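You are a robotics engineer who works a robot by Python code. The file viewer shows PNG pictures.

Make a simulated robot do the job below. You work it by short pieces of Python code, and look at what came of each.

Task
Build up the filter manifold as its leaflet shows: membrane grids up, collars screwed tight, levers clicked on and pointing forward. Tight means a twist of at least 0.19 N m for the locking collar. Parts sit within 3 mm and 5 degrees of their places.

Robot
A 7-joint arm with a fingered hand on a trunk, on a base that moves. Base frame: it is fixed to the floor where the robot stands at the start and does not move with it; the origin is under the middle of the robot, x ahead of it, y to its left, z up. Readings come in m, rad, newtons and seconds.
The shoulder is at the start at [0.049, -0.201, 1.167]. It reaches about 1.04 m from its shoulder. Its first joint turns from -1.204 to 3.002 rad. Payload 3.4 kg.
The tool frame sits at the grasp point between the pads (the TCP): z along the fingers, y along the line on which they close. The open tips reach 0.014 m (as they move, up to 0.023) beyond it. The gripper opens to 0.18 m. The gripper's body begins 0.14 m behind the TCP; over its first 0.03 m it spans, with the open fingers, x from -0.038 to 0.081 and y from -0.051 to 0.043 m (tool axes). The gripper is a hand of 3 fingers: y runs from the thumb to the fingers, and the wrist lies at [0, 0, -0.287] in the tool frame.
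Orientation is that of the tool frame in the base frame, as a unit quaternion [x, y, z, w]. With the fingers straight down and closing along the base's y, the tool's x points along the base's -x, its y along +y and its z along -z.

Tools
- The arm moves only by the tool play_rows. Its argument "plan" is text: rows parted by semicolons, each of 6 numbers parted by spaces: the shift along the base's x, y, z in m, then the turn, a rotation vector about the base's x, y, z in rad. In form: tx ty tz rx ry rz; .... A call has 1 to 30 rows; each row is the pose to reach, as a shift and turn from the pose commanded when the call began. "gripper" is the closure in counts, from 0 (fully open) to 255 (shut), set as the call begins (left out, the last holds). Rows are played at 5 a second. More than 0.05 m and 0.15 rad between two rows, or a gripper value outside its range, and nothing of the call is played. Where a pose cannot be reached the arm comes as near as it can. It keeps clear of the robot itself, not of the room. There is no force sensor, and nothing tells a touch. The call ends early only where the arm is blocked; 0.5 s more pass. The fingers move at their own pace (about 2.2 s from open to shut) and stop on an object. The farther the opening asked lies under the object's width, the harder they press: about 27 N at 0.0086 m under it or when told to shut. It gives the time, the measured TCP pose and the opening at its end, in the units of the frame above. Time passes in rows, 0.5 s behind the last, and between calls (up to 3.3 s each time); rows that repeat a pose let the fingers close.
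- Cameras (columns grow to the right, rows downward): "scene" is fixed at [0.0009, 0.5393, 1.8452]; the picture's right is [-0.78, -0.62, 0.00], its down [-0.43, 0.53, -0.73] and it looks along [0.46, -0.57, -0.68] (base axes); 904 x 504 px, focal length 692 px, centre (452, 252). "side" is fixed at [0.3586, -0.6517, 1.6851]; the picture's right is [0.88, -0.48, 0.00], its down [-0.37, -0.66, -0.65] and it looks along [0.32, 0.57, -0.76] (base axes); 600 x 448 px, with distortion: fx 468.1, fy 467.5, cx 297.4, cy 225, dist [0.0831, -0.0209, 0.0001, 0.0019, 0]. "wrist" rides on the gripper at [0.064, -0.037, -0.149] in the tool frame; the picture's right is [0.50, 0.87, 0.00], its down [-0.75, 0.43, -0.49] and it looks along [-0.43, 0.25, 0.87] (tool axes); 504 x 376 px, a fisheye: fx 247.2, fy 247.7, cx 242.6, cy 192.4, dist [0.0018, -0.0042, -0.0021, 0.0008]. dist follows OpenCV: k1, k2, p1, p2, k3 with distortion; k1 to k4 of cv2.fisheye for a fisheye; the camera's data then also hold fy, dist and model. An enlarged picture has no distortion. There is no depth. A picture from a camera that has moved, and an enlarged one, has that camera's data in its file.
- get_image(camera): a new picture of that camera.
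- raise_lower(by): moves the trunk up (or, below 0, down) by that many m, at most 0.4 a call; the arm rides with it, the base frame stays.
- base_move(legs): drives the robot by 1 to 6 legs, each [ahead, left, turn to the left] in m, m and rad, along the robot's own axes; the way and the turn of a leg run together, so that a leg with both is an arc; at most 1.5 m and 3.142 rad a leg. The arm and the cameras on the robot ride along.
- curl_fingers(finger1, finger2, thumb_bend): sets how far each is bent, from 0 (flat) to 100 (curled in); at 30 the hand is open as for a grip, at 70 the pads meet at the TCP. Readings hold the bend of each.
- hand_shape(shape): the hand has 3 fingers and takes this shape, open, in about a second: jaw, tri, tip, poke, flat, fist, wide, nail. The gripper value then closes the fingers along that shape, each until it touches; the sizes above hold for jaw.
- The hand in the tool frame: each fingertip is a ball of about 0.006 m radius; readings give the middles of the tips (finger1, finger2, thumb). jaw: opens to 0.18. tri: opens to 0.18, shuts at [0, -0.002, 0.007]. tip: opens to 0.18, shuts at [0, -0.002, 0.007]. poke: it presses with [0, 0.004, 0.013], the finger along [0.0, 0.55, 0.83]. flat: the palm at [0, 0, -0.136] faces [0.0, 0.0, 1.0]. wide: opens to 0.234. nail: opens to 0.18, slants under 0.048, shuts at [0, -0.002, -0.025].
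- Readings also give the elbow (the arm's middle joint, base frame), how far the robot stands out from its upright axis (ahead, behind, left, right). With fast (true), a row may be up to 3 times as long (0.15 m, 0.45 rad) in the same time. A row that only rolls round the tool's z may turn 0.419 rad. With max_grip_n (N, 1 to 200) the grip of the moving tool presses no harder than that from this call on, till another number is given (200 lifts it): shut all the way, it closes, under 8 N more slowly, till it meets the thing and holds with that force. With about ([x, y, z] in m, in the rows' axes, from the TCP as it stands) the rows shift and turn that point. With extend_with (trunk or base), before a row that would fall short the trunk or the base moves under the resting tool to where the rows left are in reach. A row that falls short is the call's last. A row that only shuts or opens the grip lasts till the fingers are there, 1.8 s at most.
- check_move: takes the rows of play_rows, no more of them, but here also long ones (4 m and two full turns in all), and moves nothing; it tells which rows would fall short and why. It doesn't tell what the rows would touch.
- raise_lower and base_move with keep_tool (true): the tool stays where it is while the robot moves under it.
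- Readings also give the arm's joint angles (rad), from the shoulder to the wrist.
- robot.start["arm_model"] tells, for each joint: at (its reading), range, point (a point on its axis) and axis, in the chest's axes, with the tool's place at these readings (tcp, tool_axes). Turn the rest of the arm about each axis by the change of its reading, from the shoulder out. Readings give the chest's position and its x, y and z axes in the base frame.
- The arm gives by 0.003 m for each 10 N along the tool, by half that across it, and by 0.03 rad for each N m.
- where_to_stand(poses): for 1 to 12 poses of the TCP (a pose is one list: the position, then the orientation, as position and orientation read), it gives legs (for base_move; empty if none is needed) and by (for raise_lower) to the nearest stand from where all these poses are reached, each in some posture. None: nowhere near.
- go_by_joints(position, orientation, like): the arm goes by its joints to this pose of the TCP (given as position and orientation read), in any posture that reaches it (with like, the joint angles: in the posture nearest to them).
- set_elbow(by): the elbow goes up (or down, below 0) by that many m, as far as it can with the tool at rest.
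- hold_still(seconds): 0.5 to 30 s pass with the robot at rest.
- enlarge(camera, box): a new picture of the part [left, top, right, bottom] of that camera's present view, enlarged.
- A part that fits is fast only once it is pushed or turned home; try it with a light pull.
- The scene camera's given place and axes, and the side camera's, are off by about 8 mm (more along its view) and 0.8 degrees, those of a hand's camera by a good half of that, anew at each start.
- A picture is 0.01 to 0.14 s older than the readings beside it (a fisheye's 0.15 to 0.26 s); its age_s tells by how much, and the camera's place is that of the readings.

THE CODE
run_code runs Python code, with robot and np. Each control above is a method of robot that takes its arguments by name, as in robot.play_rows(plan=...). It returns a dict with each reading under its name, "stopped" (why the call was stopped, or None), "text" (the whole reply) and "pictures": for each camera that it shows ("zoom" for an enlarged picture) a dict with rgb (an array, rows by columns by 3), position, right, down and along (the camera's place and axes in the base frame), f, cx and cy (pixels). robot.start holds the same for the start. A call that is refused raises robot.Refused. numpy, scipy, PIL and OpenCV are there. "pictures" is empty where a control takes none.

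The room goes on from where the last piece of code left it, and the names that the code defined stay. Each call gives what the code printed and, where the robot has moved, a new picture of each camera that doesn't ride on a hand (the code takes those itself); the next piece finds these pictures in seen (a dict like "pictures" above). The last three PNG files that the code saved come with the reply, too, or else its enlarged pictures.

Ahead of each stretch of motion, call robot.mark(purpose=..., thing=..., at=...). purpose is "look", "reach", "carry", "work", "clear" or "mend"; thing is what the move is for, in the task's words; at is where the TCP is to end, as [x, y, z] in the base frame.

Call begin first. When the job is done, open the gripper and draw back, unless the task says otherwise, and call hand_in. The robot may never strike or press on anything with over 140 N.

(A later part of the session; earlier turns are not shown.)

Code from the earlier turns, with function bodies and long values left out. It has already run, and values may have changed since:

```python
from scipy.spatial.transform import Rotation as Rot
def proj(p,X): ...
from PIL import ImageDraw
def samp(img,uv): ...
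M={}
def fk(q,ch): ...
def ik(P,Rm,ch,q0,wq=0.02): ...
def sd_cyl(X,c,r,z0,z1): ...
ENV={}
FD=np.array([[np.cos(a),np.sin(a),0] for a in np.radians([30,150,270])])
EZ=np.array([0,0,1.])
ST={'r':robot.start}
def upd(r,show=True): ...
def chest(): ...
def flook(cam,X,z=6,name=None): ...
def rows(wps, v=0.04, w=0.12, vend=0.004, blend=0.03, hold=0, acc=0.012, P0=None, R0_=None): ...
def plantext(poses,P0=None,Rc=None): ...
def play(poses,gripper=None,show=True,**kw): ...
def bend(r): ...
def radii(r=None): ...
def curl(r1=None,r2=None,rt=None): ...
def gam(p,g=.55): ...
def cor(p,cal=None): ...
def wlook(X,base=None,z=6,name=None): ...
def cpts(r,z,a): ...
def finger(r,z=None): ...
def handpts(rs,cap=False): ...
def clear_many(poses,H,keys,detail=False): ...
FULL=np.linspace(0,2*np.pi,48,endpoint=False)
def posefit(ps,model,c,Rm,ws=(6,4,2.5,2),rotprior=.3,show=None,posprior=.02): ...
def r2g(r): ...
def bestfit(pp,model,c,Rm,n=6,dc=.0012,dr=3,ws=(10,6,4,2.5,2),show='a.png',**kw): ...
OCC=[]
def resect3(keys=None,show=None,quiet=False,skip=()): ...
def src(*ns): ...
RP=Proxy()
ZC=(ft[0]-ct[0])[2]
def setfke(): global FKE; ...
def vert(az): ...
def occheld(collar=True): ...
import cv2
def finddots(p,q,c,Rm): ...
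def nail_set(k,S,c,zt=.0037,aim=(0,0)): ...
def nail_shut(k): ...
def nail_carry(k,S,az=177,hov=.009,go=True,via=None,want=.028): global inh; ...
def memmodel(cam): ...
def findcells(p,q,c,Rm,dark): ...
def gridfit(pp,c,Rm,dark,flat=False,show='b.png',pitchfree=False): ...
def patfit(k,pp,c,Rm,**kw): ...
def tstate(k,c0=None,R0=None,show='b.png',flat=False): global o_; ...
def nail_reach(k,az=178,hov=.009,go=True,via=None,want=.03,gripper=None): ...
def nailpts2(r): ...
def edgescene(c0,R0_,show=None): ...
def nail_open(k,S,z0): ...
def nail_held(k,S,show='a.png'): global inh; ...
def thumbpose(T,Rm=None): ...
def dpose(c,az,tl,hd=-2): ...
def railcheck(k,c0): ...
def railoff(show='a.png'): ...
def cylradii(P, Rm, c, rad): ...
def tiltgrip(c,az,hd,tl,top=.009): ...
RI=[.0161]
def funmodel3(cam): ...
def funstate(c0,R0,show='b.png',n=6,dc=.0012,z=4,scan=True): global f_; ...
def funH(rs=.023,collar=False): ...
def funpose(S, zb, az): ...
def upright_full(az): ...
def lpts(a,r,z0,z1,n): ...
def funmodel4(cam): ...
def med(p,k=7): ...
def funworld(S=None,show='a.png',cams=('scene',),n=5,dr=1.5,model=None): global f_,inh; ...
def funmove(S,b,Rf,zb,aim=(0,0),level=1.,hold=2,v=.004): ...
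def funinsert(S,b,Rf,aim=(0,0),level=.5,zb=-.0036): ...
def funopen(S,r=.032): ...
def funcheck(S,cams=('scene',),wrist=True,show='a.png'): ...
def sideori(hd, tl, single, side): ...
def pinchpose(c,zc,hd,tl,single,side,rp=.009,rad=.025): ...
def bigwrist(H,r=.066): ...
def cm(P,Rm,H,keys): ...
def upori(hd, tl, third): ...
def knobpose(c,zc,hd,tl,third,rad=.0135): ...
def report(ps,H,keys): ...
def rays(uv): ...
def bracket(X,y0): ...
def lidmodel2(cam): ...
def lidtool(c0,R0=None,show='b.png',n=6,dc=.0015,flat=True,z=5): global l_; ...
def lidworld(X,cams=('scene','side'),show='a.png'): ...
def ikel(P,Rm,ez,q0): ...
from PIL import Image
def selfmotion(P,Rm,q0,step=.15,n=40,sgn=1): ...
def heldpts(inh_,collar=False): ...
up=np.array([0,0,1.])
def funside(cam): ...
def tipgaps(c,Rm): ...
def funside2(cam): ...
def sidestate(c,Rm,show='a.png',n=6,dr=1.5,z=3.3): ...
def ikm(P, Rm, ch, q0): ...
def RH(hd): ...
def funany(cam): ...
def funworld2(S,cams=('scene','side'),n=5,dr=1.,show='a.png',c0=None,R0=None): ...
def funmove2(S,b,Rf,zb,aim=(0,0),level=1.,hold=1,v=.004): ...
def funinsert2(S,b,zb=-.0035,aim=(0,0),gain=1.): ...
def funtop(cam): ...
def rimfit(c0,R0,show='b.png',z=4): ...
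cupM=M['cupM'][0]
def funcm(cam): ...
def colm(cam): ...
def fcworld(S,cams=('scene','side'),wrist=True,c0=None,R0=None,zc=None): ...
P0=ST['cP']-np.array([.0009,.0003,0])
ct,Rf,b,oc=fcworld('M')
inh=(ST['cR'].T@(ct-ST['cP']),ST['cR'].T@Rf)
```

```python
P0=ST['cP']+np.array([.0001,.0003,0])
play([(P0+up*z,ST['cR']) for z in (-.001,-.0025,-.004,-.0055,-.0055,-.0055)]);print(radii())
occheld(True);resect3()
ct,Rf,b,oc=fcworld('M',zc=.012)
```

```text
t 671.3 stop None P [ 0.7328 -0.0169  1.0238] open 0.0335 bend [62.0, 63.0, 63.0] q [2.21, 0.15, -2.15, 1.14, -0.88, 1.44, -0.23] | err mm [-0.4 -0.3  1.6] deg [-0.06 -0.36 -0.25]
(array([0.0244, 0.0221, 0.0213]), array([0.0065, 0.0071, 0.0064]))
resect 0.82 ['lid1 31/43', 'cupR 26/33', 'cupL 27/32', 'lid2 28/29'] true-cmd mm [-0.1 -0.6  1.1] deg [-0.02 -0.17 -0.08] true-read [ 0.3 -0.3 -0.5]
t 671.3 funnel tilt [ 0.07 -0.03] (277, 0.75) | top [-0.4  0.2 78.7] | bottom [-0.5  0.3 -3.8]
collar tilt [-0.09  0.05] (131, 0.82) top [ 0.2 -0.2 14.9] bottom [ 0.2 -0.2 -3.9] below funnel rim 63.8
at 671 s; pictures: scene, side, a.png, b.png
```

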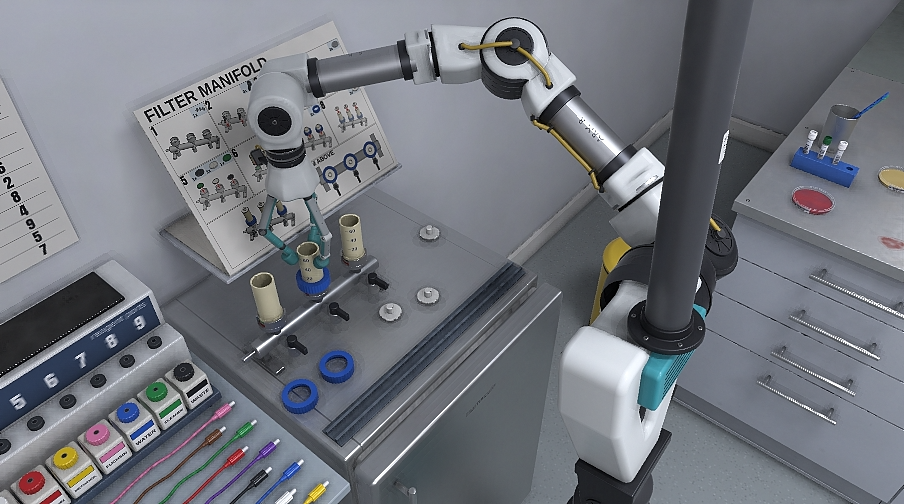

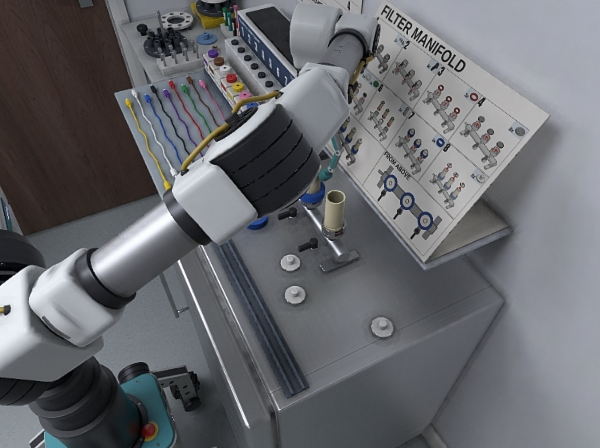

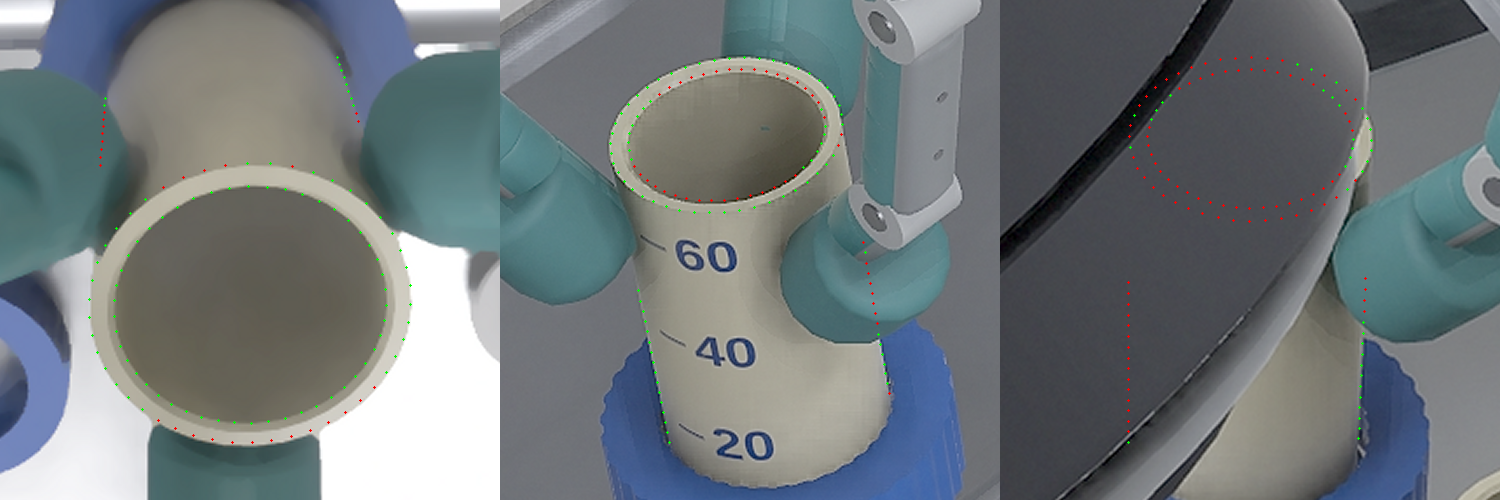

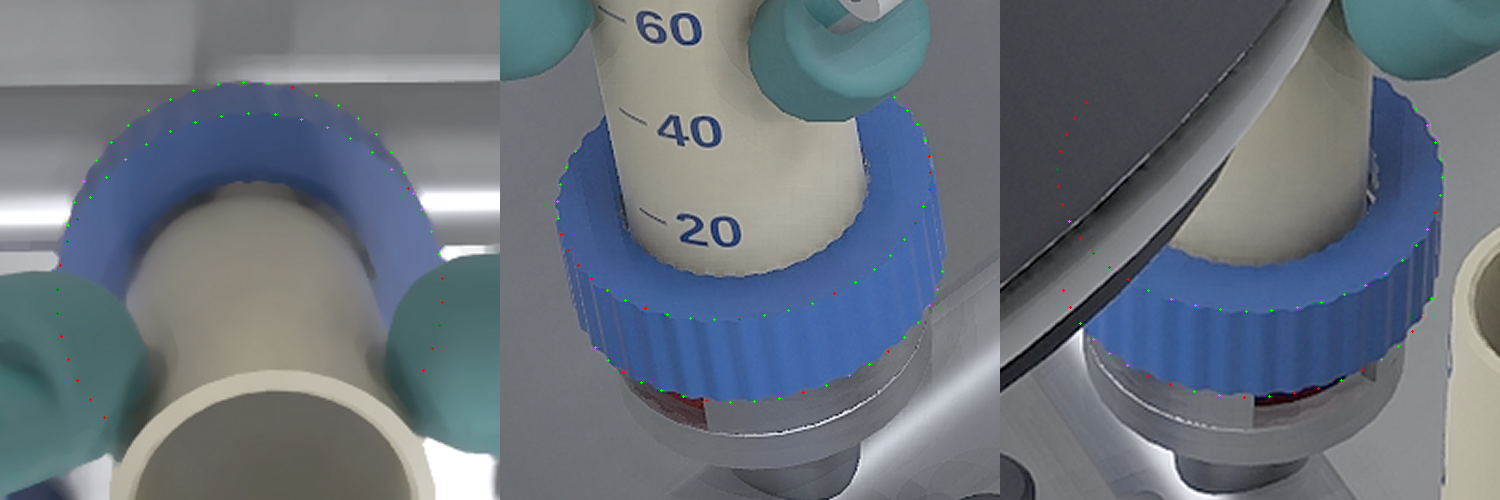

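```python
top=np.array([*((ct+b)/2)[:2],cupM[2]-.0037+.0825]);M['funM']=(top,.019);ENV['funM']=lambda X,c=top:sd_cyl(X,c,.019,c[2]-.0825,c[2])
keysA=[k for k in ENV if k!='table']
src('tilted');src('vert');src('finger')
print([np.round(x,4) for x in finger(.036)],[np.round(x,4) for x in finger(.042)])
def colpose(S,az,th,zc,c=None):
    # three-tip grip round the collar on cup S; finger2 at azimuth az, wrist leaning th degrees toward finger2; zc = mid height of the tips
    c=M['cup'+S][0] if c is None else c
    e=np.array([np.cos(np.radians(az)),np.sin(np.radians(az)),0]);Rm=Rot.from_rotvec(np.radians(th)*np.cross(up,e)).as_matrix()@vert(az)
    tips=np.array([Rm@(FD[i]*.0355+EZ*.007) for i in range(3)])
    A=2*(tips[1:,:2]-tips[0,:2]);cc=np.linalg.solve(A,(tips[1:,:2]**2).sum(1)-(tips[0,:2]**2).sum())
    return np.array([c[0]-cc[0],c[1]-cc[1],zc-(tips[:,2].max()+tips[:,2].min())/2]),Rm
for S in 'M':
  for th in (0,8,11,13):
    out=[]
    for az in (128,138,143,148,158,168,178,188,198,208,213,218,228):
        ps=[colpose(S,az,th,z) for z in (.957,.951)]
        m=min(clear_many(ps,bigwrist(handpts(np.ones(3)*.041)),[k for k in keysA if k not in('cup'+S,)],True));out.append('%d:%.0f%s'%(az,m[0],m[1][:2]))
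    P_,R_=colpose(S,178,th,.957);print(th,' '.join(out),np.round([(P_+R_@(FD[i]*.0355+EZ*.007))[2] for i in range(3)],4))
```

```text
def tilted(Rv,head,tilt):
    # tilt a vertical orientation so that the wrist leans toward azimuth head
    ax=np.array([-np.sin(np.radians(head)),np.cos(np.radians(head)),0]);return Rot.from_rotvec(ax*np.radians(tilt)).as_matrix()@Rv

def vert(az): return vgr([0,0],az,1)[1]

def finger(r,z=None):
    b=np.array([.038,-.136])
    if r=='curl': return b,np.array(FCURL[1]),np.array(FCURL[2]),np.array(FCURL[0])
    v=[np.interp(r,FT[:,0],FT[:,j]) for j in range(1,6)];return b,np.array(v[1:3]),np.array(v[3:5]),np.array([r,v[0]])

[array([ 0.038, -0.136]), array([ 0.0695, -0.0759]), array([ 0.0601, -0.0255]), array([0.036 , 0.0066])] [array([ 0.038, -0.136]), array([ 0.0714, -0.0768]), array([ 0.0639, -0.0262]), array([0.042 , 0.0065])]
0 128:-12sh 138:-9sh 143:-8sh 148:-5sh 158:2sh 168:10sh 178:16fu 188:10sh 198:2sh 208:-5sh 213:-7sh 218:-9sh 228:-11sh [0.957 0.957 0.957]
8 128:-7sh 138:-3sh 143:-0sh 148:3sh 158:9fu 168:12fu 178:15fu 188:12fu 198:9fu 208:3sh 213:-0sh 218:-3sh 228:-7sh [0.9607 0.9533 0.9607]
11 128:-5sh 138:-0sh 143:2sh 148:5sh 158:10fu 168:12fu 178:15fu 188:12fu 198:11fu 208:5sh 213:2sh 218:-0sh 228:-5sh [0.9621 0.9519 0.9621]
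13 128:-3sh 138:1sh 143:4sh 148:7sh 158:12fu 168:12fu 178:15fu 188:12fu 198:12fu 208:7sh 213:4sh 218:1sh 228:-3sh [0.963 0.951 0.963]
at 671 s; pictures: none, as the robot has not moved
```

```python
def col2pose(S,az,th,zc,c=None,rp=.041):
    c=M['cup'+S][0] if c is None else c
    e=np.array([np.cos(np.radians(az)),np.sin(np.radians(az)),0]);Rm=Rot.from_rotvec(np.radians(th)*np.cross(up,e)).as_matrix()@vert(az)
    mid=Rm@(-FD[1]*rp/2+EZ*.0067)
    return np.array([c[0],c[1],zc])-mid,Rm
for S in 'M':
  for th,r3 in ((10,.022),(15,.023),(20,.024),(25,.024),(30,.025),(35,.025),(40,.025),(50,.025)):
    out=[]
    for az in (108,118,128,138,148,163,178,193,208,218,228,238,248):
        ps=[col2pose(S,az,th,z) for z in (.957,.951)]
        m=min(clear_many(ps,bigwrist(handpts(np.array([.047,r3,.047]))),[k for k in keysA if k not in('cup'+S,)],True));out.append('%d:%.0f%s'%(az,m[0],m[1][:2]+m[1][-1]+m[2][1:]))
    print(th,' '.join(out))
```

```text
10 108:-4shf2b 118:-1shf2b 128:5shf2b 138:11shf2b 148:16fuM2c 163:16fuR0b 178:11fuR0a 193:16fuM2c 208:15fuM2c 218:12shf0b 228:5shf0b 238:-1shf0b 248:-4shf0b
15 108:-3shf2b 118:2shf2b 128:7shf2b 138:14shf2b 148:16fuM2c 163:13fuL2a 178:12fuR0a 193:13fuR0a 208:15fuM2c 218:14shf0b 228:7shf0b 238:2shf0b 248:-3shf0b
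20 108:-1shf2b 118:4shf2b 128:10shf2b 138:16fuM0c 148:16fuM2c 163:10fuL2a 178:11leM1c 193:10fuR0a 208:15fuM2c 218:15fuM2c 228:10shf0b 238:4shf0b 248:-1shf0b
25 108:0shf2b 118:6shf2b 128:12shf2b 138:16fuM0c 148:11fuL2a 163:8leM1c 178:7leM1c 193:8fuR0a 208:11fuR0a 218:15fuM2c 228:12shf0b 238:6shf0b 248:1shf0b
30 108:1cuL1b 118:8shf2b 128:15fuL2a 138:10fuL2a 148:5fuL2a 163:4leM1c 178:3leM1c 193:4leM1c 208:5fuR0a 218:10fuR0a 228:15shf0b 238:8shf0b 248:2cuR1b
35 108:1cuL1b 118:9shf2b 128:6fuL2a 138:3fuL2a 148:1fuL2a 163:2leM1c 178:-0leM1c 193:2leM1c 208:1fuR0a 218:3fuR0a 228:6fuR0a 238:10shf0b 248:2cuR1b
40 108:1cuL1b 118:2fuL2a 128:-2fuL2a 138:-3fuL2a 148:-1fuL2a 163:-1leM1c 178:-2leM1c 193:-1leM1c 208:-2fuR0a 218:-3fuR0a 228:-2fuR0a 238:3fuR0a 248:2cuR1b
50 108:-9fuL2a 118:-12fuL2a 128:-14fuL2a 138:-10fuL2a 148:-2fuL2a 163:-2leM1c 178:-10leM1c 193:-3leM1c 208:-3fuR0a 218:-10fuR0a 228:-15fuR0a 238:-12fuR0a 248:-9fuR0a
at 671 s; pictures: none, as the robot has not moved
```

```python
TH=18;A0,A1=231,125
def colENV(S,ztop):
    c=M['cup'+S][0].copy();ENV['col'+S]=lambda X,c=c,z=ztop:sd_cyl(X,c,.030,z-.0188,z)
colENV('M',.9663);keysA=[k for k in ENV if k!='table']
Hop=bigwrist(handpts(np.array([.047,.034,.047])))
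Pa,Ra=col2pose('M',A0,TH,.9575,rp=.040)
Pm,Rm_=col2pose('M',200,10,.995,rp=.030)
ps=rows([(Pm,Rm_),(Pa,Ra)],v=.02,w=.13,acc=.008,vend=.004,hold=2)
report(ps,Hop,keysA)
def stroke(S,a0,a1,z0,z1,c=None,th=None,rp=.040,wmax=8.2,acc=3.,hold=0):
    n=1
    while True:
        st=np.array([min(wmax,acc*(i+1),acc*(n-i)) for i in range(n)])
        if st.sum()>=abs(a1-a0): break
        n+=1
    f=np.cumsum(st)/st.sum();out=[col2pose(S,a0+(a1-a0)*x,TH if th is None else th,z0+(z1-z0)*x,c,rp) for x in f]
    return out+[out[-1]]*hold
pst=stroke('M',A0,A1,.9575,.9555)
report(pst,bigwrist(handpts(np.array([.047,.024,.047]))),keysA)
setfke();q=np.array(ST['r']['joint angles'])
for i,(P_,R_) in enumerate(ps+pst):
    q,e=ik(P_-FKE[0],FKE[1].T@R_,chest(),q,.02);J=fk(q,chest())[2]
    if i%3==0: print(P_.round(3),q.round(2),'el',J[3].round(3),'e %.4f'%e)
print(RP.check_move(plan=plantext(ps+pst))['text'])
```

```text
shelf 7 f0b@9 | leaflet 12 f0b@8 | cupM 11 f2c@9 | cupR 30 f1b@9 | funL 15 f2b@2 | brL 25 f2b@3 | funM 10 f1c@0 | colM 4 f2c@7 | 12 rows
shelf 7 f2b@14 | leaflet 12 f2b@14 | cupL 27 f2c@6 | cupM 10 f0c@13 | cupR 27 f0c@7 | levM 18 f1c@7 | funL 12 f2b@8 | brL 19 f2b@9 | funR 12 f0b@6 | funM 15 f2c@0 | colM 5 f0c@0 | 15 rows
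[ 0.731 -0.017  1.019] [ 2.21  0.17 -2.15  1.18 -0.9   1.41 -0.26] el [ 0.511 -0.288  1.349] e 0.0000
[ 0.72  -0.024  0.999] [ 2.24  0.29 -2.11  1.44 -1.06  1.21 -0.43] el [ 0.5   -0.336  1.353] e 0.0000
[ 0.719 -0.031  0.971] [ 2.17  0.43 -2.07  1.57 -1.17  1.07 -0.76] el [ 0.499 -0.384  1.327] e 0.0000
[ 0.72  -0.035  0.958] [ 2.12  0.49 -2.04  1.6  -1.2   1.02 -0.96] el [ 0.499 -0.405  1.307] e 0.0000
[ 0.719 -0.034  0.958] [ 2.14  0.48 -2.06  1.61 -1.21  1.01 -0.89] el [ 0.498 -0.402  1.312] e 0.0000
[ 0.714 -0.028  0.957] [ 2.23  0.38 -2.13  1.65 -1.26  0.99 -0.38] el [ 0.495 -0.369  1.345] e 0.0001
[ 0.712 -0.019  0.957] [ 2.29  0.24 -2.2   1.62 -1.25  1.02  0.11] el [ 0.494 -0.318  1.371] e 0.0000
[ 0.713 -0.011  0.956] [ 2.31  0.1  -2.25  1.51 -1.16  1.11  0.5 ] el [ 0.494 -0.265  1.38 ] e 0.0000
[ 0.718 -0.004  0.956] [ 2.3  -0.02 -2.3   1.35 -1.04  1.22  0.82] el [ 0.497 -0.219  1.373] e 0.0000
every row is in reach
fingertips at the last pose, as now bent (base frame): [[0.701, -0.011, 0.954], [0.697, 0.027, 0.943], [0.731, 0.013, 0.953]]
at 671 s; pictures: scene, side
```

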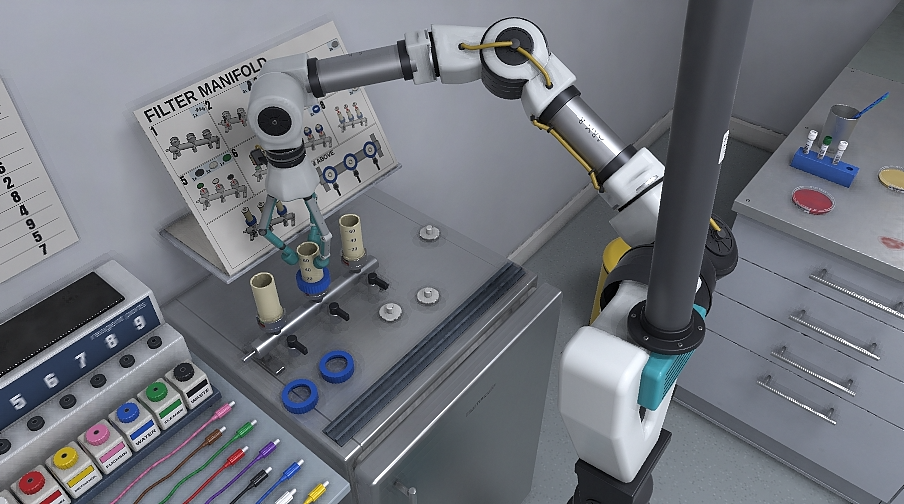

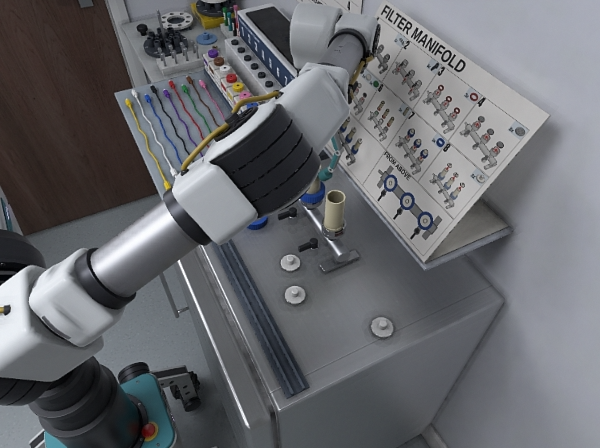

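```python
RP.mark(purpose='clear',thing='funnel in cup M',at=[float(v) for v in ST['cP']])
curl(.047,.032,.047)
OFFc=np.array([0,-.0005,.001])
def cp_(S,az,z,th=None): 
    P_,R_=col2pose(S,az,TH if th is None else th,z,rp=.040);return P_-OFFc,R_
Pa,Ra=cp_('M',A0,.9575)
RP.mark(purpose='reach',thing='locking collar on cup M',at=[float(v) for v in Pa])
ps=rows([(Pm,Rm_),(Pa,Ra)],v=.02,w=.13,acc=.008,vend=.004,hold=2)
play(ps);print(radii())
OCC[:]=[]
im=RP.get_image(camera='wrist')['pictures']['wrist']['rgb'];Image.fromarray(np.array(im).astype(np.uint8)).resize((1008,752)).save('/tmp/v_w.png')
im=flook('scene',cupM+[0,0,.03],6);Image.fromarray(gam(im,.7)).save('/tmp/c.png')
resect3()
```

```text
t 672.7 stop None P [ 0.7328 -0.0168  1.024 ] open 0.0698 bend [51.0, 58.0, 51.0] q [2.21, 0.15, -2.15, 1.14, -0.88, 1.44, -0.24] | err mm [-0.4 -0.2  1.8] deg [-0.06 -0.36 -0.25]
{'finger1': 51.9, 'finger2': 58.7, 'thumb_bend': 51.9} (array([0.0479, 0.0335, 0.0491]), array([0.007 , 0.0067, 0.0082]))
t 675.2 stop None P [ 0.7218 -0.0355  0.9584] open 0.07 bend [51.0, 58.0, 51.0] q [2.12, 0.48, -2.04, 1.6, -1.2, 1.02, -0.95] | err mm [ 2.2 -0.9  1.7] deg [ 0.04  0.03 -0.1 ]
(array([0.0492, 0.0335, 0.0491]), array([0.007 , 0.0067, 0.0082]))
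resect 0.83 ['cupR 38/46', 'cupL 36/43', 'lid1 32/38'] true-cmd mm [0.3 0.9 0.6] deg [ 0.06  0.16 -0.41] true-read [-1.9  1.8 -1.1]
at 675 s; pictures: scene, side, v_w.png, c.png
```

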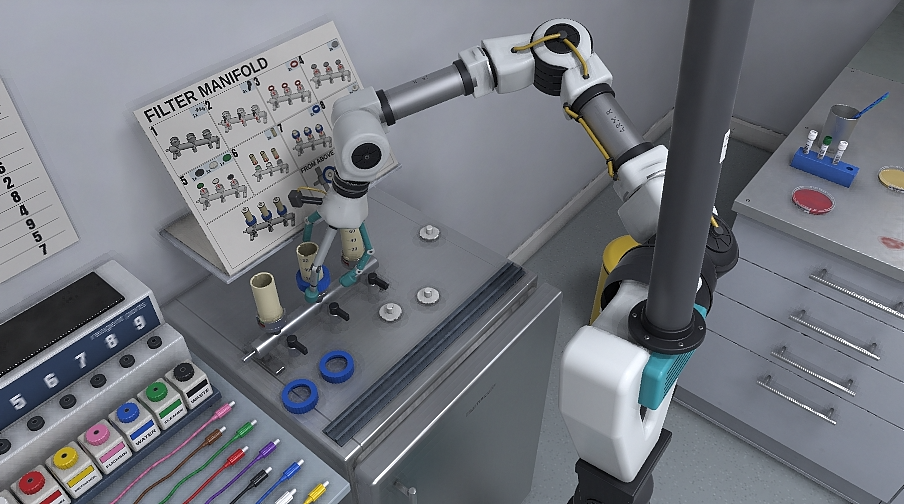

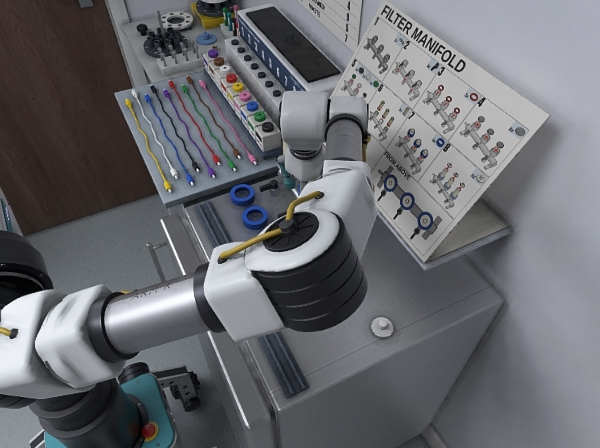

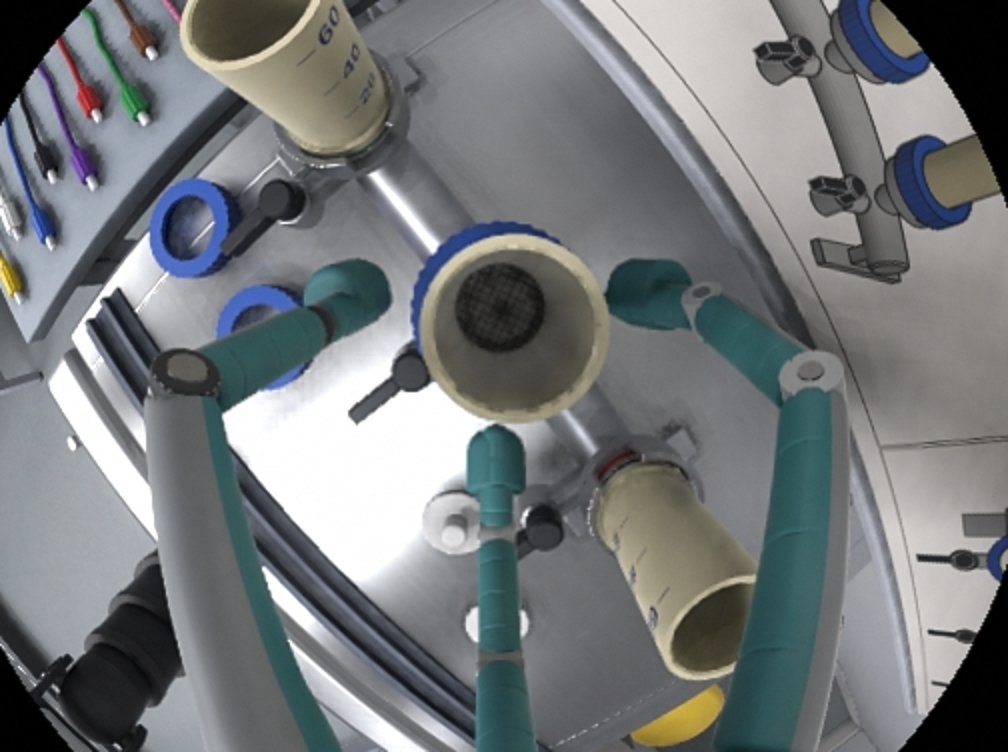

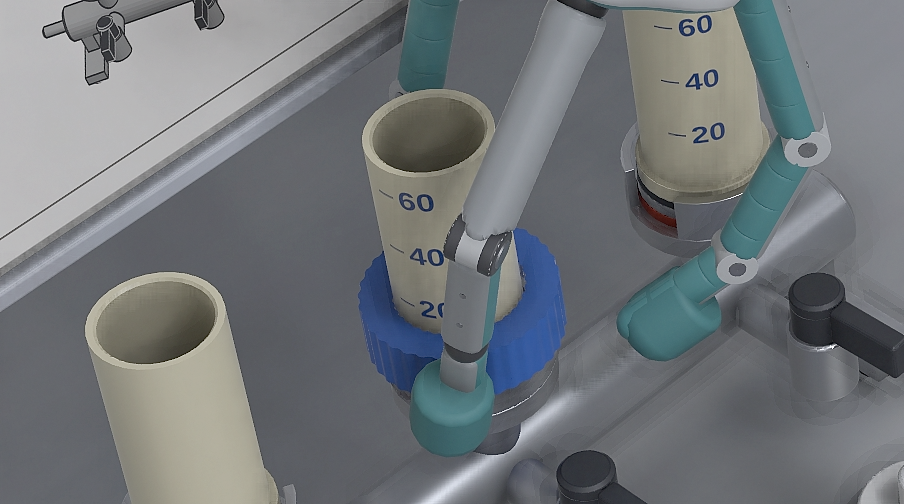

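```python
def isblue(a): return (a[...,2]>1.45*a[...,0]+8)&(a[...,2]>1.25*a[...,1])
def colunwrap(S,ztop,p=None,cam='scene',R=.0296):
    c=M['cup'+S][0];p=p or flook(cam,c+[0,0,.005],6);q=cor(p);d=np.array(q['position'])-c;a0=np.arctan2(d[1],d[0])
    A=a0+np.radians(np.arange(-75,75,.5));Z=ztop+np.arange(.006,-.026,-.0002)
    X=np.stack([c[0]+R*np.cos(A)[None]+0*Z[:,None],c[1]+R*np.sin(A)[None]+0*Z[:,None],Z[:,None]+0*A[None]],-1)
    uv=proj(q,X.reshape(-1,3)).reshape(len(Z),len(A),2);return samp(p['rgb'].astype(np.float32),uv),np.degrees(A),Z
U,A,Z=colunwrap('M',.9663)
Image.fromarray((255*(U/255)**.6).clip(0,255).astype(np.uint8)).resize((1200,640)).save('/tmp/a.png')
from scipy.ndimage import gaussian_filter1d as gf
def ribsig(U,A,Z,ztop):
    m=(Z<ztop-.003)&(Z>ztop-.016);B=isblue(U[m]);w=B.sum(0);s=(np.log(U[m].sum(2)+1)*B).sum(0)/np.maximum(w,1);ok=w>15
    ok=gf(ok*1.,3)>.97;sm=gf(s*ok,12)/np.maximum(gf(ok*1.,12),1e-3);return (s-sm)*ok,ok
s,ok=ribsig(U,A,Z,.9663)
for n in range(28,56): print(n,round(abs((s*np.exp(-1j*n*np.radians(A))).sum())/ok.sum()*100,2),end=' | ')
```

```text
code513:8: RuntimeWarning: invalid value encountered in power
  Image.fromarray((255*(U/255)**.6).clip(0,255).astype(np.uint8)).resize((1200,640)).save('/tmp/a.png')
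code513:8: RuntimeWarning: invalid value encountered in cast
  Image.fromarray((255*(U/255)**.6).clip(0,255).astype(np.uint8)).resize((1200,640)).save('/tmp/a.png')
28 0.7 | 29 0.91 | 30 0.4 | 31 0.88 | 32 0.93 | 33 1.09 | 34 1.65 | 35 1.01 | 36 0.53 | 37 1.47 | 38 1.14 | 39 0.25 | 40 0.38 | 41 0.54 | 42 0.82 | 43 0.52 | 44 0.19 | 45 0.62 | 46 0.54 | 47 0.28 | 48 0.09 | 49 0.21 | 50 0.3 | 51 0.21 | 52 0.17 | 53 0.38 | 54 0.4 | 55 0.25 |
at 675 s; pictures: a.png
```

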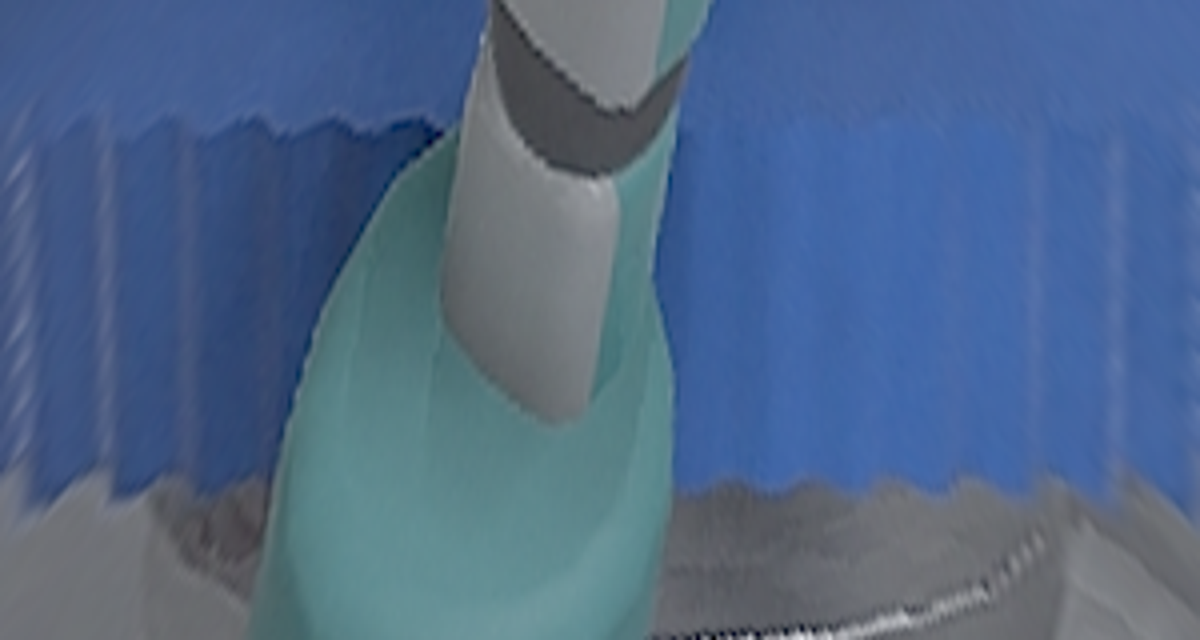

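```python
def coledge(S,ztop,cam='scene',show=None,pr=True):
    U,A,Z=colunwrap(S,ztop,cam=cam);U=np.clip(U,1,255);bl=cv2.GaussianBlur(((U[...,2]-U[...,0])/U.sum(2)).astype(np.float32),(0,0),1.)
    teal=(U[...,1]>1.2*U[...,0]+3)&(U[...,1]>.85*U[...,2]);E=[]
    for j in range(len(A)):
        i0=int(np.argmin(abs(Z-(ztop-.0125))))
        if not isblue(U[i0-12:i0,j]).all(): continue
        hi=np.median(bl[i0-12:i0,j]);k=np.nonzero(bl[i0:,j]<hi*.55)[0]
        if not len(k): continue
        k=i0+k[0]
        if k+8>=len(Z) or teal[k-3:k+8,max(j-2,0):j+3].any(): continue
        f=(bl[k-1,j]-hi*.55)/(bl[k-1,j]-bl[k,j]);E.append((A[j],Z[k-1]-.0002*f))
    E=np.array(E);a=np.radians(E[:,0]);am=np.radians(A.mean());g=1/np.maximum(np.cos(a-am),.45);ok=abs(a-am)<np.radians(62)
    for it in range(5):
        B=np.c_[np.ones(len(a)),g*np.cos(36*a),g*np.sin(36*a),np.tan(a-am)];x=np.linalg.lstsq(np.r_[B[ok],[[0,0,0,.5]]],np.r_[E[ok,1],0],rcond=None)[0];e=E[:,1]-B@x
        ok=(abs(e-np.median(e[ok]))<max(.0003,2.5*np.median(abs(e[ok]))))&(abs(a-am)<np.radians(62))
    ph=np.degrees(np.arctan2(x[2],x[1]))/36%10;zb=(x[0]-M['cup'+S][0][2])*1000
    if show:
        im=Image.fromarray((255*(U/255)**.6).astype(np.uint8)).resize((900,480));d=ImageDraw.Draw(im)
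        for (aa,zz),o_ in zip(E,ok): u=(aa-A[0])*6+1.5;v=(Z[0]-zz)/.0002*3+1.5;d.ellipse([u-1,v-1,u+1,v+1],fill=(0,255,0) if o_ else (255,0,0))
        im.save('/tmp/'+show)
    if pr: print('t %.1f collar %s bottom %.2f mm phase %.2f amp %.2f slope %.2f n %d'%(ST['r']['t'],S,zb,ph,np.hypot(x[1],x[2])*1000,x[3]*1000,ok.sum()))
    return zb,ph
e0=coledge('M',.9663,show='a.png')
RP.mark(purpose='work',thing='locking collar on cup M: screw it down',at=[float(v) for v in cp_('M',A1,.956)[0]])
curl(.036,.025,.036)
e1=coledge('M',.9663,show='b.png')
```

```text
t 675.2 collar M bottom -3.29 mm phase 9.28 amp 0.30 slope -0.02 n 137
t 676.5 stop None P [ 0.7216 -0.0337  0.9582] open 0.0523 bend [55.0, 61.0, 56.0] q [2.12, 0.48, -2.04, 1.6, -1.2, 1.02, -0.95] | err mm [2.  0.9 1.5] deg [ 0.07 -0.07 -0.22]
{'finger1': 56.9, 'finger2': 61.8, 'thumb_bend': 56.9} (array([0.0397, 0.0275, 0.0382]), array([0.0078, 0.0069, 0.0069]))
t 676.5 collar M bottom -3.29 mm phase 9.24 amp 0.30 slope -0.02 n 138
at 677 s; pictures: scene, side, a.png, b.png
```

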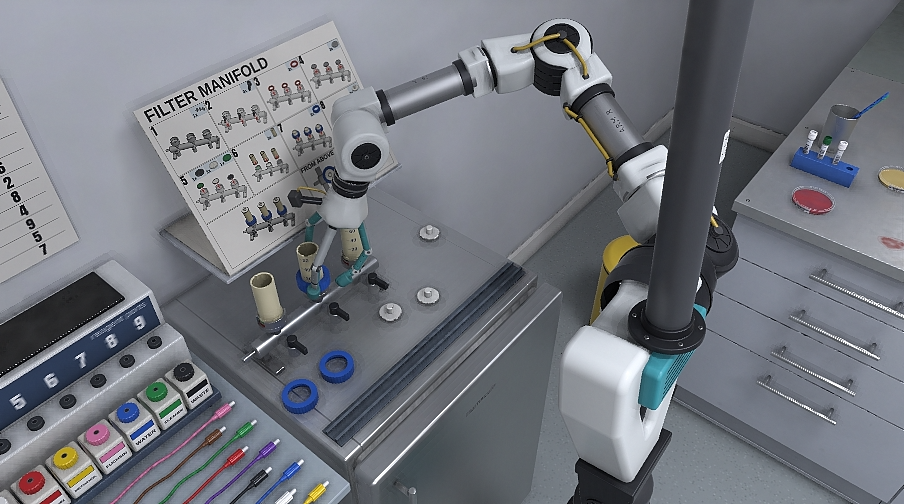

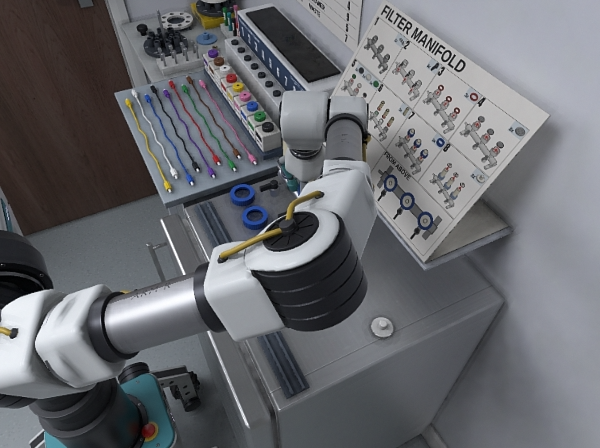

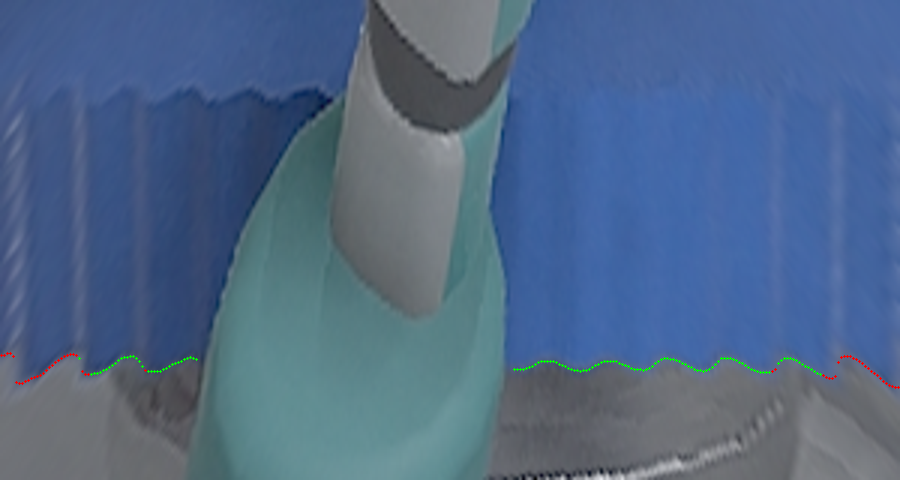

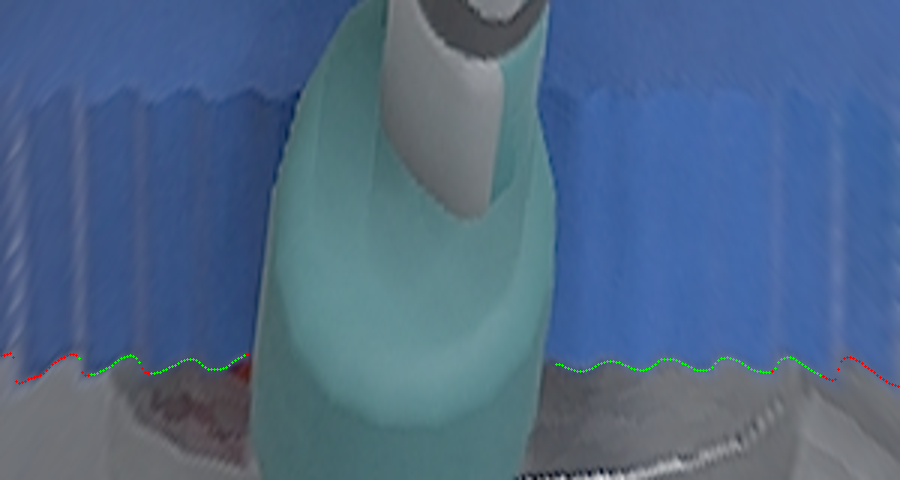

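```python
def stroke_(S,a0,a1,z0,z1,**k): return [(P_-OFFc,R_) for P_,R_ in stroke(S,a0,a1,z0,z1,**k)]
play(stroke_('M',A0,A1,.9575,.9562));print(radii())
e2=coledge('M',.965,show='a.png')
im=flook('scene',cupM+[0,0,.03],6);Image.fromarray(gam(im,.7)).save('/tmp/c.png')
```

```text
t 680.1 stop None P [ 0.7222 -0.0009  0.9565] open 0.0523 bend [56.0, 61.0, 56.0] q [2.23, -0.02, -2.22, 1.27, -1.1, 1.34, 0.95] | err mm [1.4 0.1 1.1] deg [ 0.12  0.2  -0.07]
(array([0.0382, 0.0275, 0.0384]), array([0.0065, 0.0069, 0.008 ]))
t 680.1 collar M bottom -3.87 mm phase 6.86 amp 0.31 slope -0.00 n 234
at 680 s; pictures: scene, side, a.png, c.png
```

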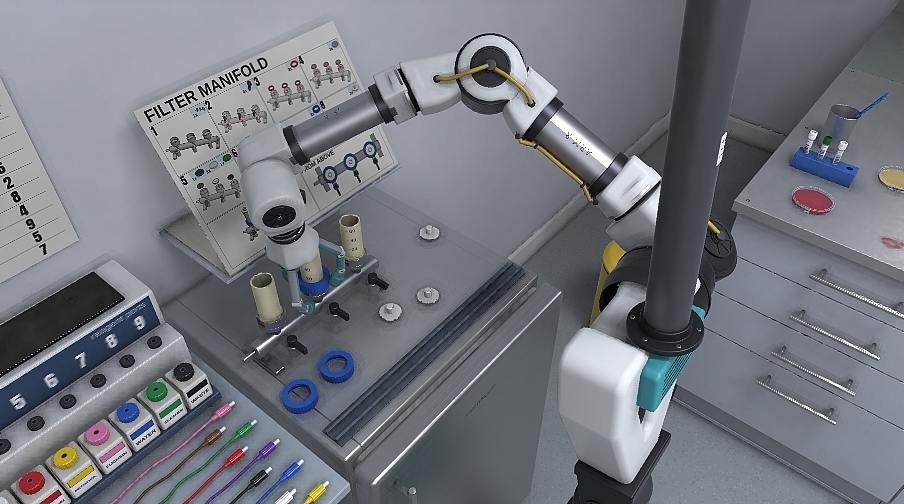

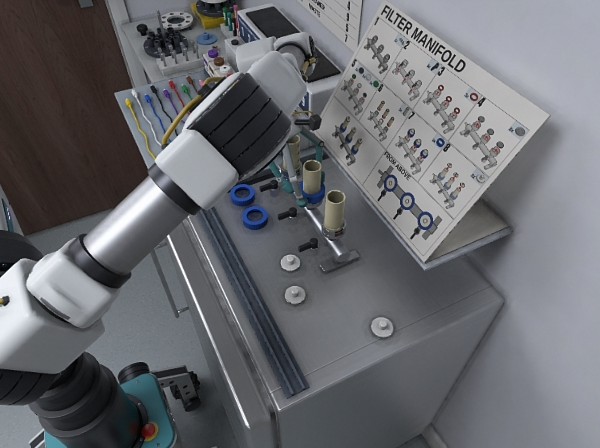

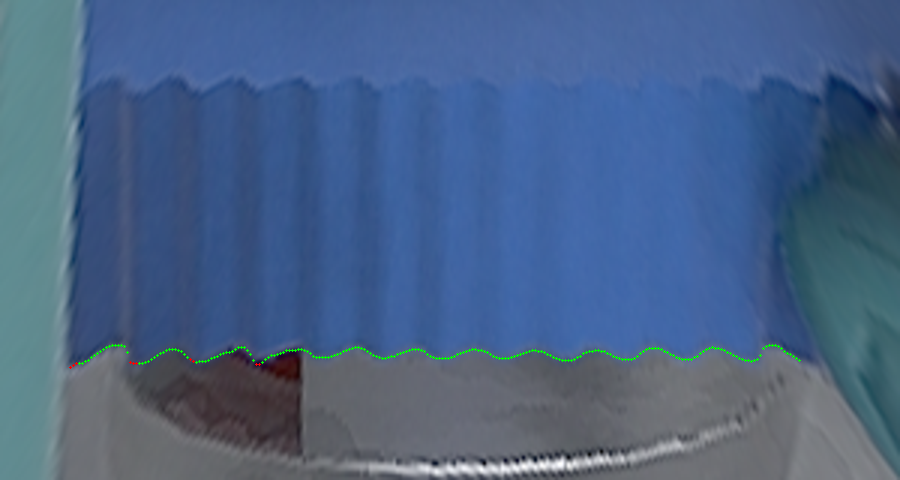

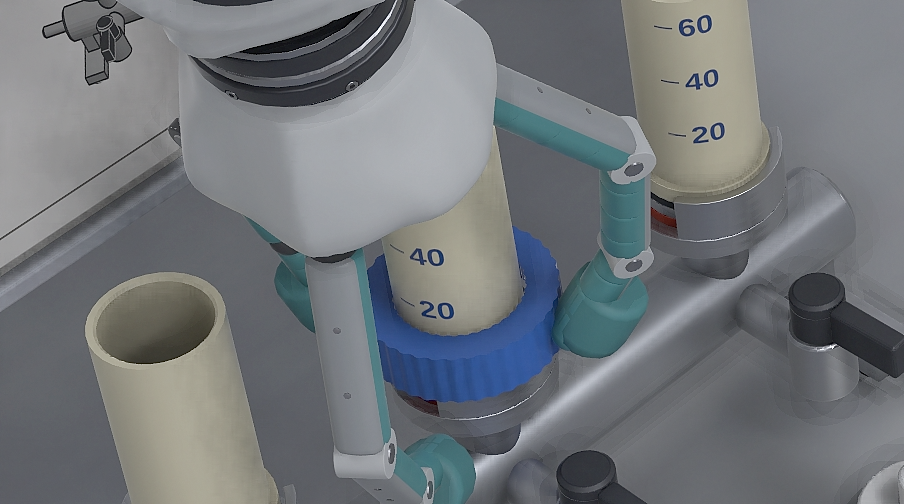

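```python
LOG={'M':[(0,)+e1,(102.4,)+e2]}
def zmid(S): return M['cup'+S][0][2]+LOG[S][-1][1]/1000+.0092
def after(S,turn):
    a,zb0,ph0=LOG[S][-1];zb,ph=coledge(S,M['cup'+S][0][2]+zb0/1000+.018,pr=False,show='a.png')
    guess=(zb0-zb)/2.0*360;d=(ph0-ph)%10;d=d+10*np.round((guess-d)/10);LOG[S].append((a+d,zb,ph))
    print('t %.1f collar %s bottom %.2f (sank %.2f) phase %.2f turned %.1f of %.0f, total %.0f'%(ST['r']['t'],S,zb,zb0-zb,ph,d,turn,a+d),'| err mm',((ST['P']-ST['cP'])*1000).round(1),'deg',np.degrees(Rot.from_matrix(ST['R']@ST['cR'].T).as_rotvec()).round(2),'r',(radii()[0]*1000).round(1),ST['r']['stopped'])
    return d
def qcurl(r1=None,r2=None,rt=None):
    a={k:round(float(bend(v)),1) for k,v in (('finger1',r1),('finger2',r2),('thumb_bend',rt)) if v is not None}
    return upd(robot.curl_fingers(**a),False)
def cycle(S,a0=None,a1=None,afrom=None):
    a0=A0 if a0 is None else a0;a1=A1 if a1 is None else a1;afrom=A1 if afrom is None else afrom
    z=zmid(S);zc=ST['cP'][2]-cp_(S,afrom,z)[0][2]+z
    qcurl(.046,None,.046)
    r=play(stroke_(S,afrom,a0,zc,z,acc=4.2),show=False)
    if r['stopped']: return 0
    qcurl(.036,None,.036)
    r=play(stroke_(S,a0,a1,z,z-.002*(a0-a1)/360,acc=4.2),show=False)
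    return after(S,a0-a1)
for i in range(3):
    if cycle('M')<90: break
```

```text
t 689.7 collar M bottom -4.46 (sank 0.59) phase 4.73 turned 102.1 of 106, total 205 | err mm [ 2.5 -0.1  0.1] deg [0.03 0.14 0.09] r [39.5 27.5 38.9] None
t 698.8 collar M bottom -5.02 (sank 0.56) phase 2.40 turned 102.3 of 106, total 307 | err mm [ 0.8 -0.8  0.2] deg [-0.22  0.37  0.04] r [39.9 27.5 38.8] None
t 707.5 collar M bottom -5.59 (sank 0.57) phase 1.18 turned 101.2 of 106, total 408 | err mm [ 0.7 -0.6 -0.1] deg [ 0.2   0.29 -0.07] r [40.9 27.5 37.7] None
at 708 s; pictures: scene, side, a.png
```

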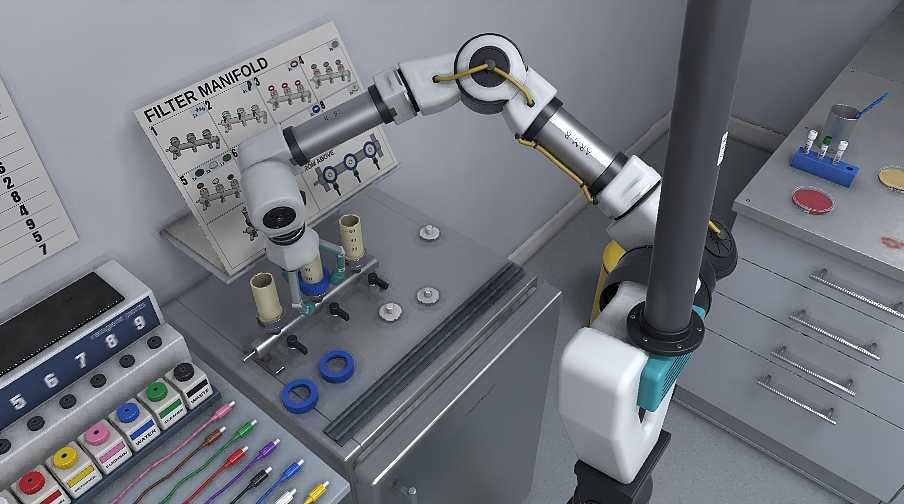

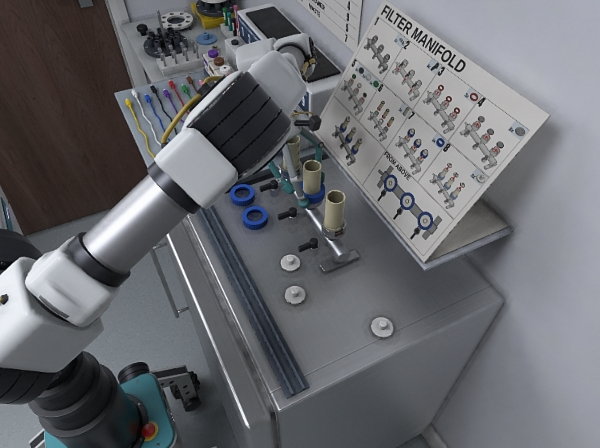

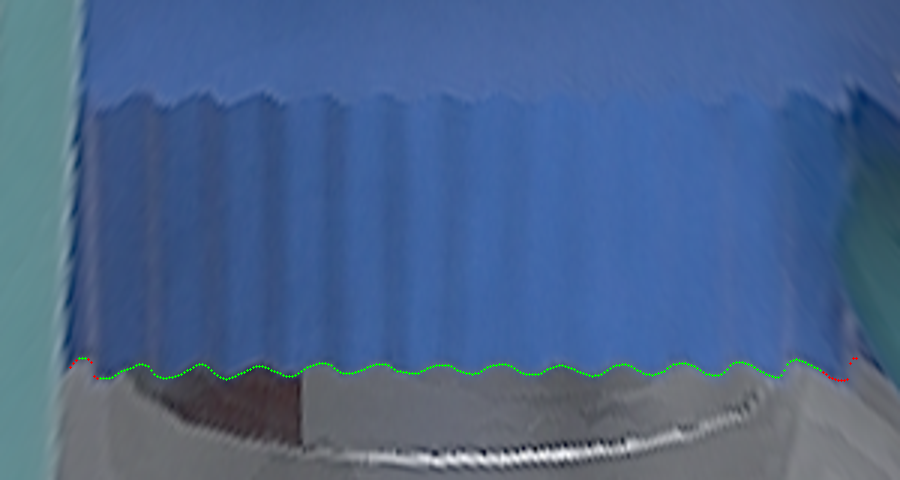

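```python
for i in range(5):
    if cycle('M')<96: break
```

```text
t 716.5 collar M bottom -6.17 (sank 0.58) phase 8.67 turned 102.5 of 106, total 511 | err mm [1.6 1.3 0. ] deg [ 0.06 -0.06 -0.2 ] r [37.5 27.5 37. ] None
t 725.3 collar M bottom -6.59 (sank 0.42) phase 9.93 turned 78.7 of 106, total 589 | err mm [ 2.7 -0.3  1.7] deg [ 0.2   0.13 -0.05] r [36.9 27.5 39.5] None
at 725 s; pictures: scene, side, a.png
```

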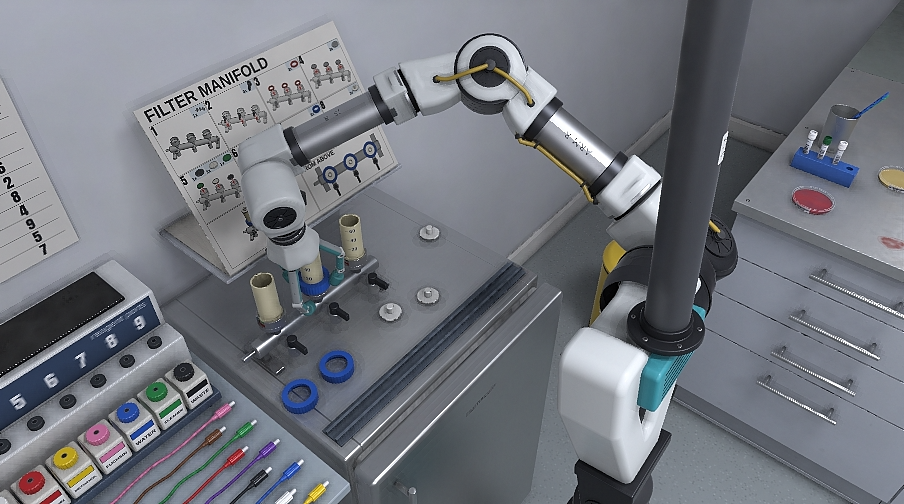

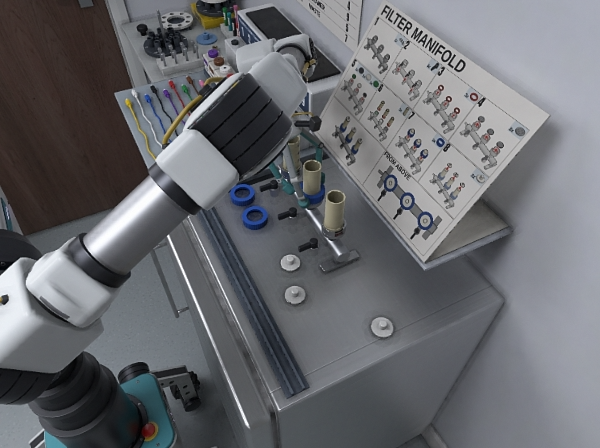

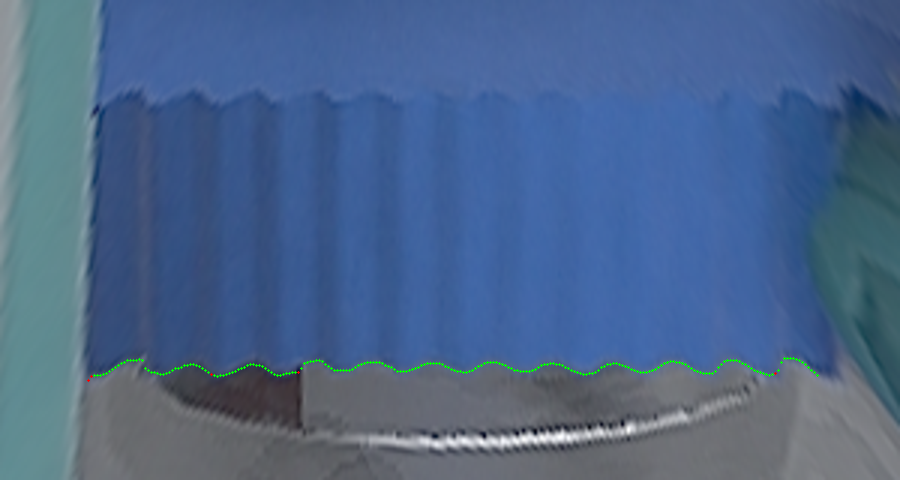

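```python
print(r2g(.040),r2g(.036))
def mancheck():
    out=[]
    for S in 'LR':
        c=M['fun'+S][0];pp=[flook('scene',c-[0,0,.04],6)]
        o=posefit(pp,funtop,c,np.eye(3),ws=(6,4,2.5,2),rotprior=1e-4,posprior=.002);d=o[0]-c;v=np.array(cor(pp[0])['position'])-c;d=d-v*d[2]/v[2]
        out.append('%s %s %s'%(S,(d[:2]*1000).round(2),o[2]))
    print('funnel tops vs map (mm):',' | '.join(out))
mancheck()
colENV('M',.963);keysA=[k for k in ENV if k!='table']
def c3_(S,az,z,th=8):
    P_,R_=colpose(S,az,th,z);return P_-OFFc,R_
z=zmid('M')
ps=[(ST['cP'],ST['cR'])]*2+rows([(cp_('M',150,z)[0]*.7+c3_('M',150,z)[0]*.3,cp_('M',150,z,15)[1]),c3_('M',198,z)],v=.04,w=.14,acc=.02,vend=.01)
report(ps,bigwrist(handpts(np.ones(3)*.046)),keysA)
report([c3_('M',a,z) for a in range(158,199,5)],bigwrist(handpts(np.ones(3)*.034)),keysA)
```

```text
139.0 152.25714285714287
funnel tops vs map (mm): L [-1.22  0.57] (122, 0.79) | R [-1.17  1.  ] (123, 0.81)
shelf 8 f2b@0 | leaflet 12 f2b@0 | cupL 23 f2c@11 | cupM 8 f0c@2 | cupR 28 f0c@6 | levM 17 f1c@7 | funL 7 f2b@11 | brL 16 f2b@8 | funR 15 f0b@7 | funM 14 f0c@2 | colM 3 f0c@3 | 13 rows
shelf 13 f2b@0 | leaflet 17 f2b@0 | cupM 2 f1c@8 | levM 25 f1c@3 | funL 11 f2b@8 | brL 19 f2b@5 | funR 12 f0b@0 | funM 8 f1c@7 | colM -3 f0c@0 | 9 rows
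at 725 s; pictures: 3393_zoom.png, 3394_zoom.png
```

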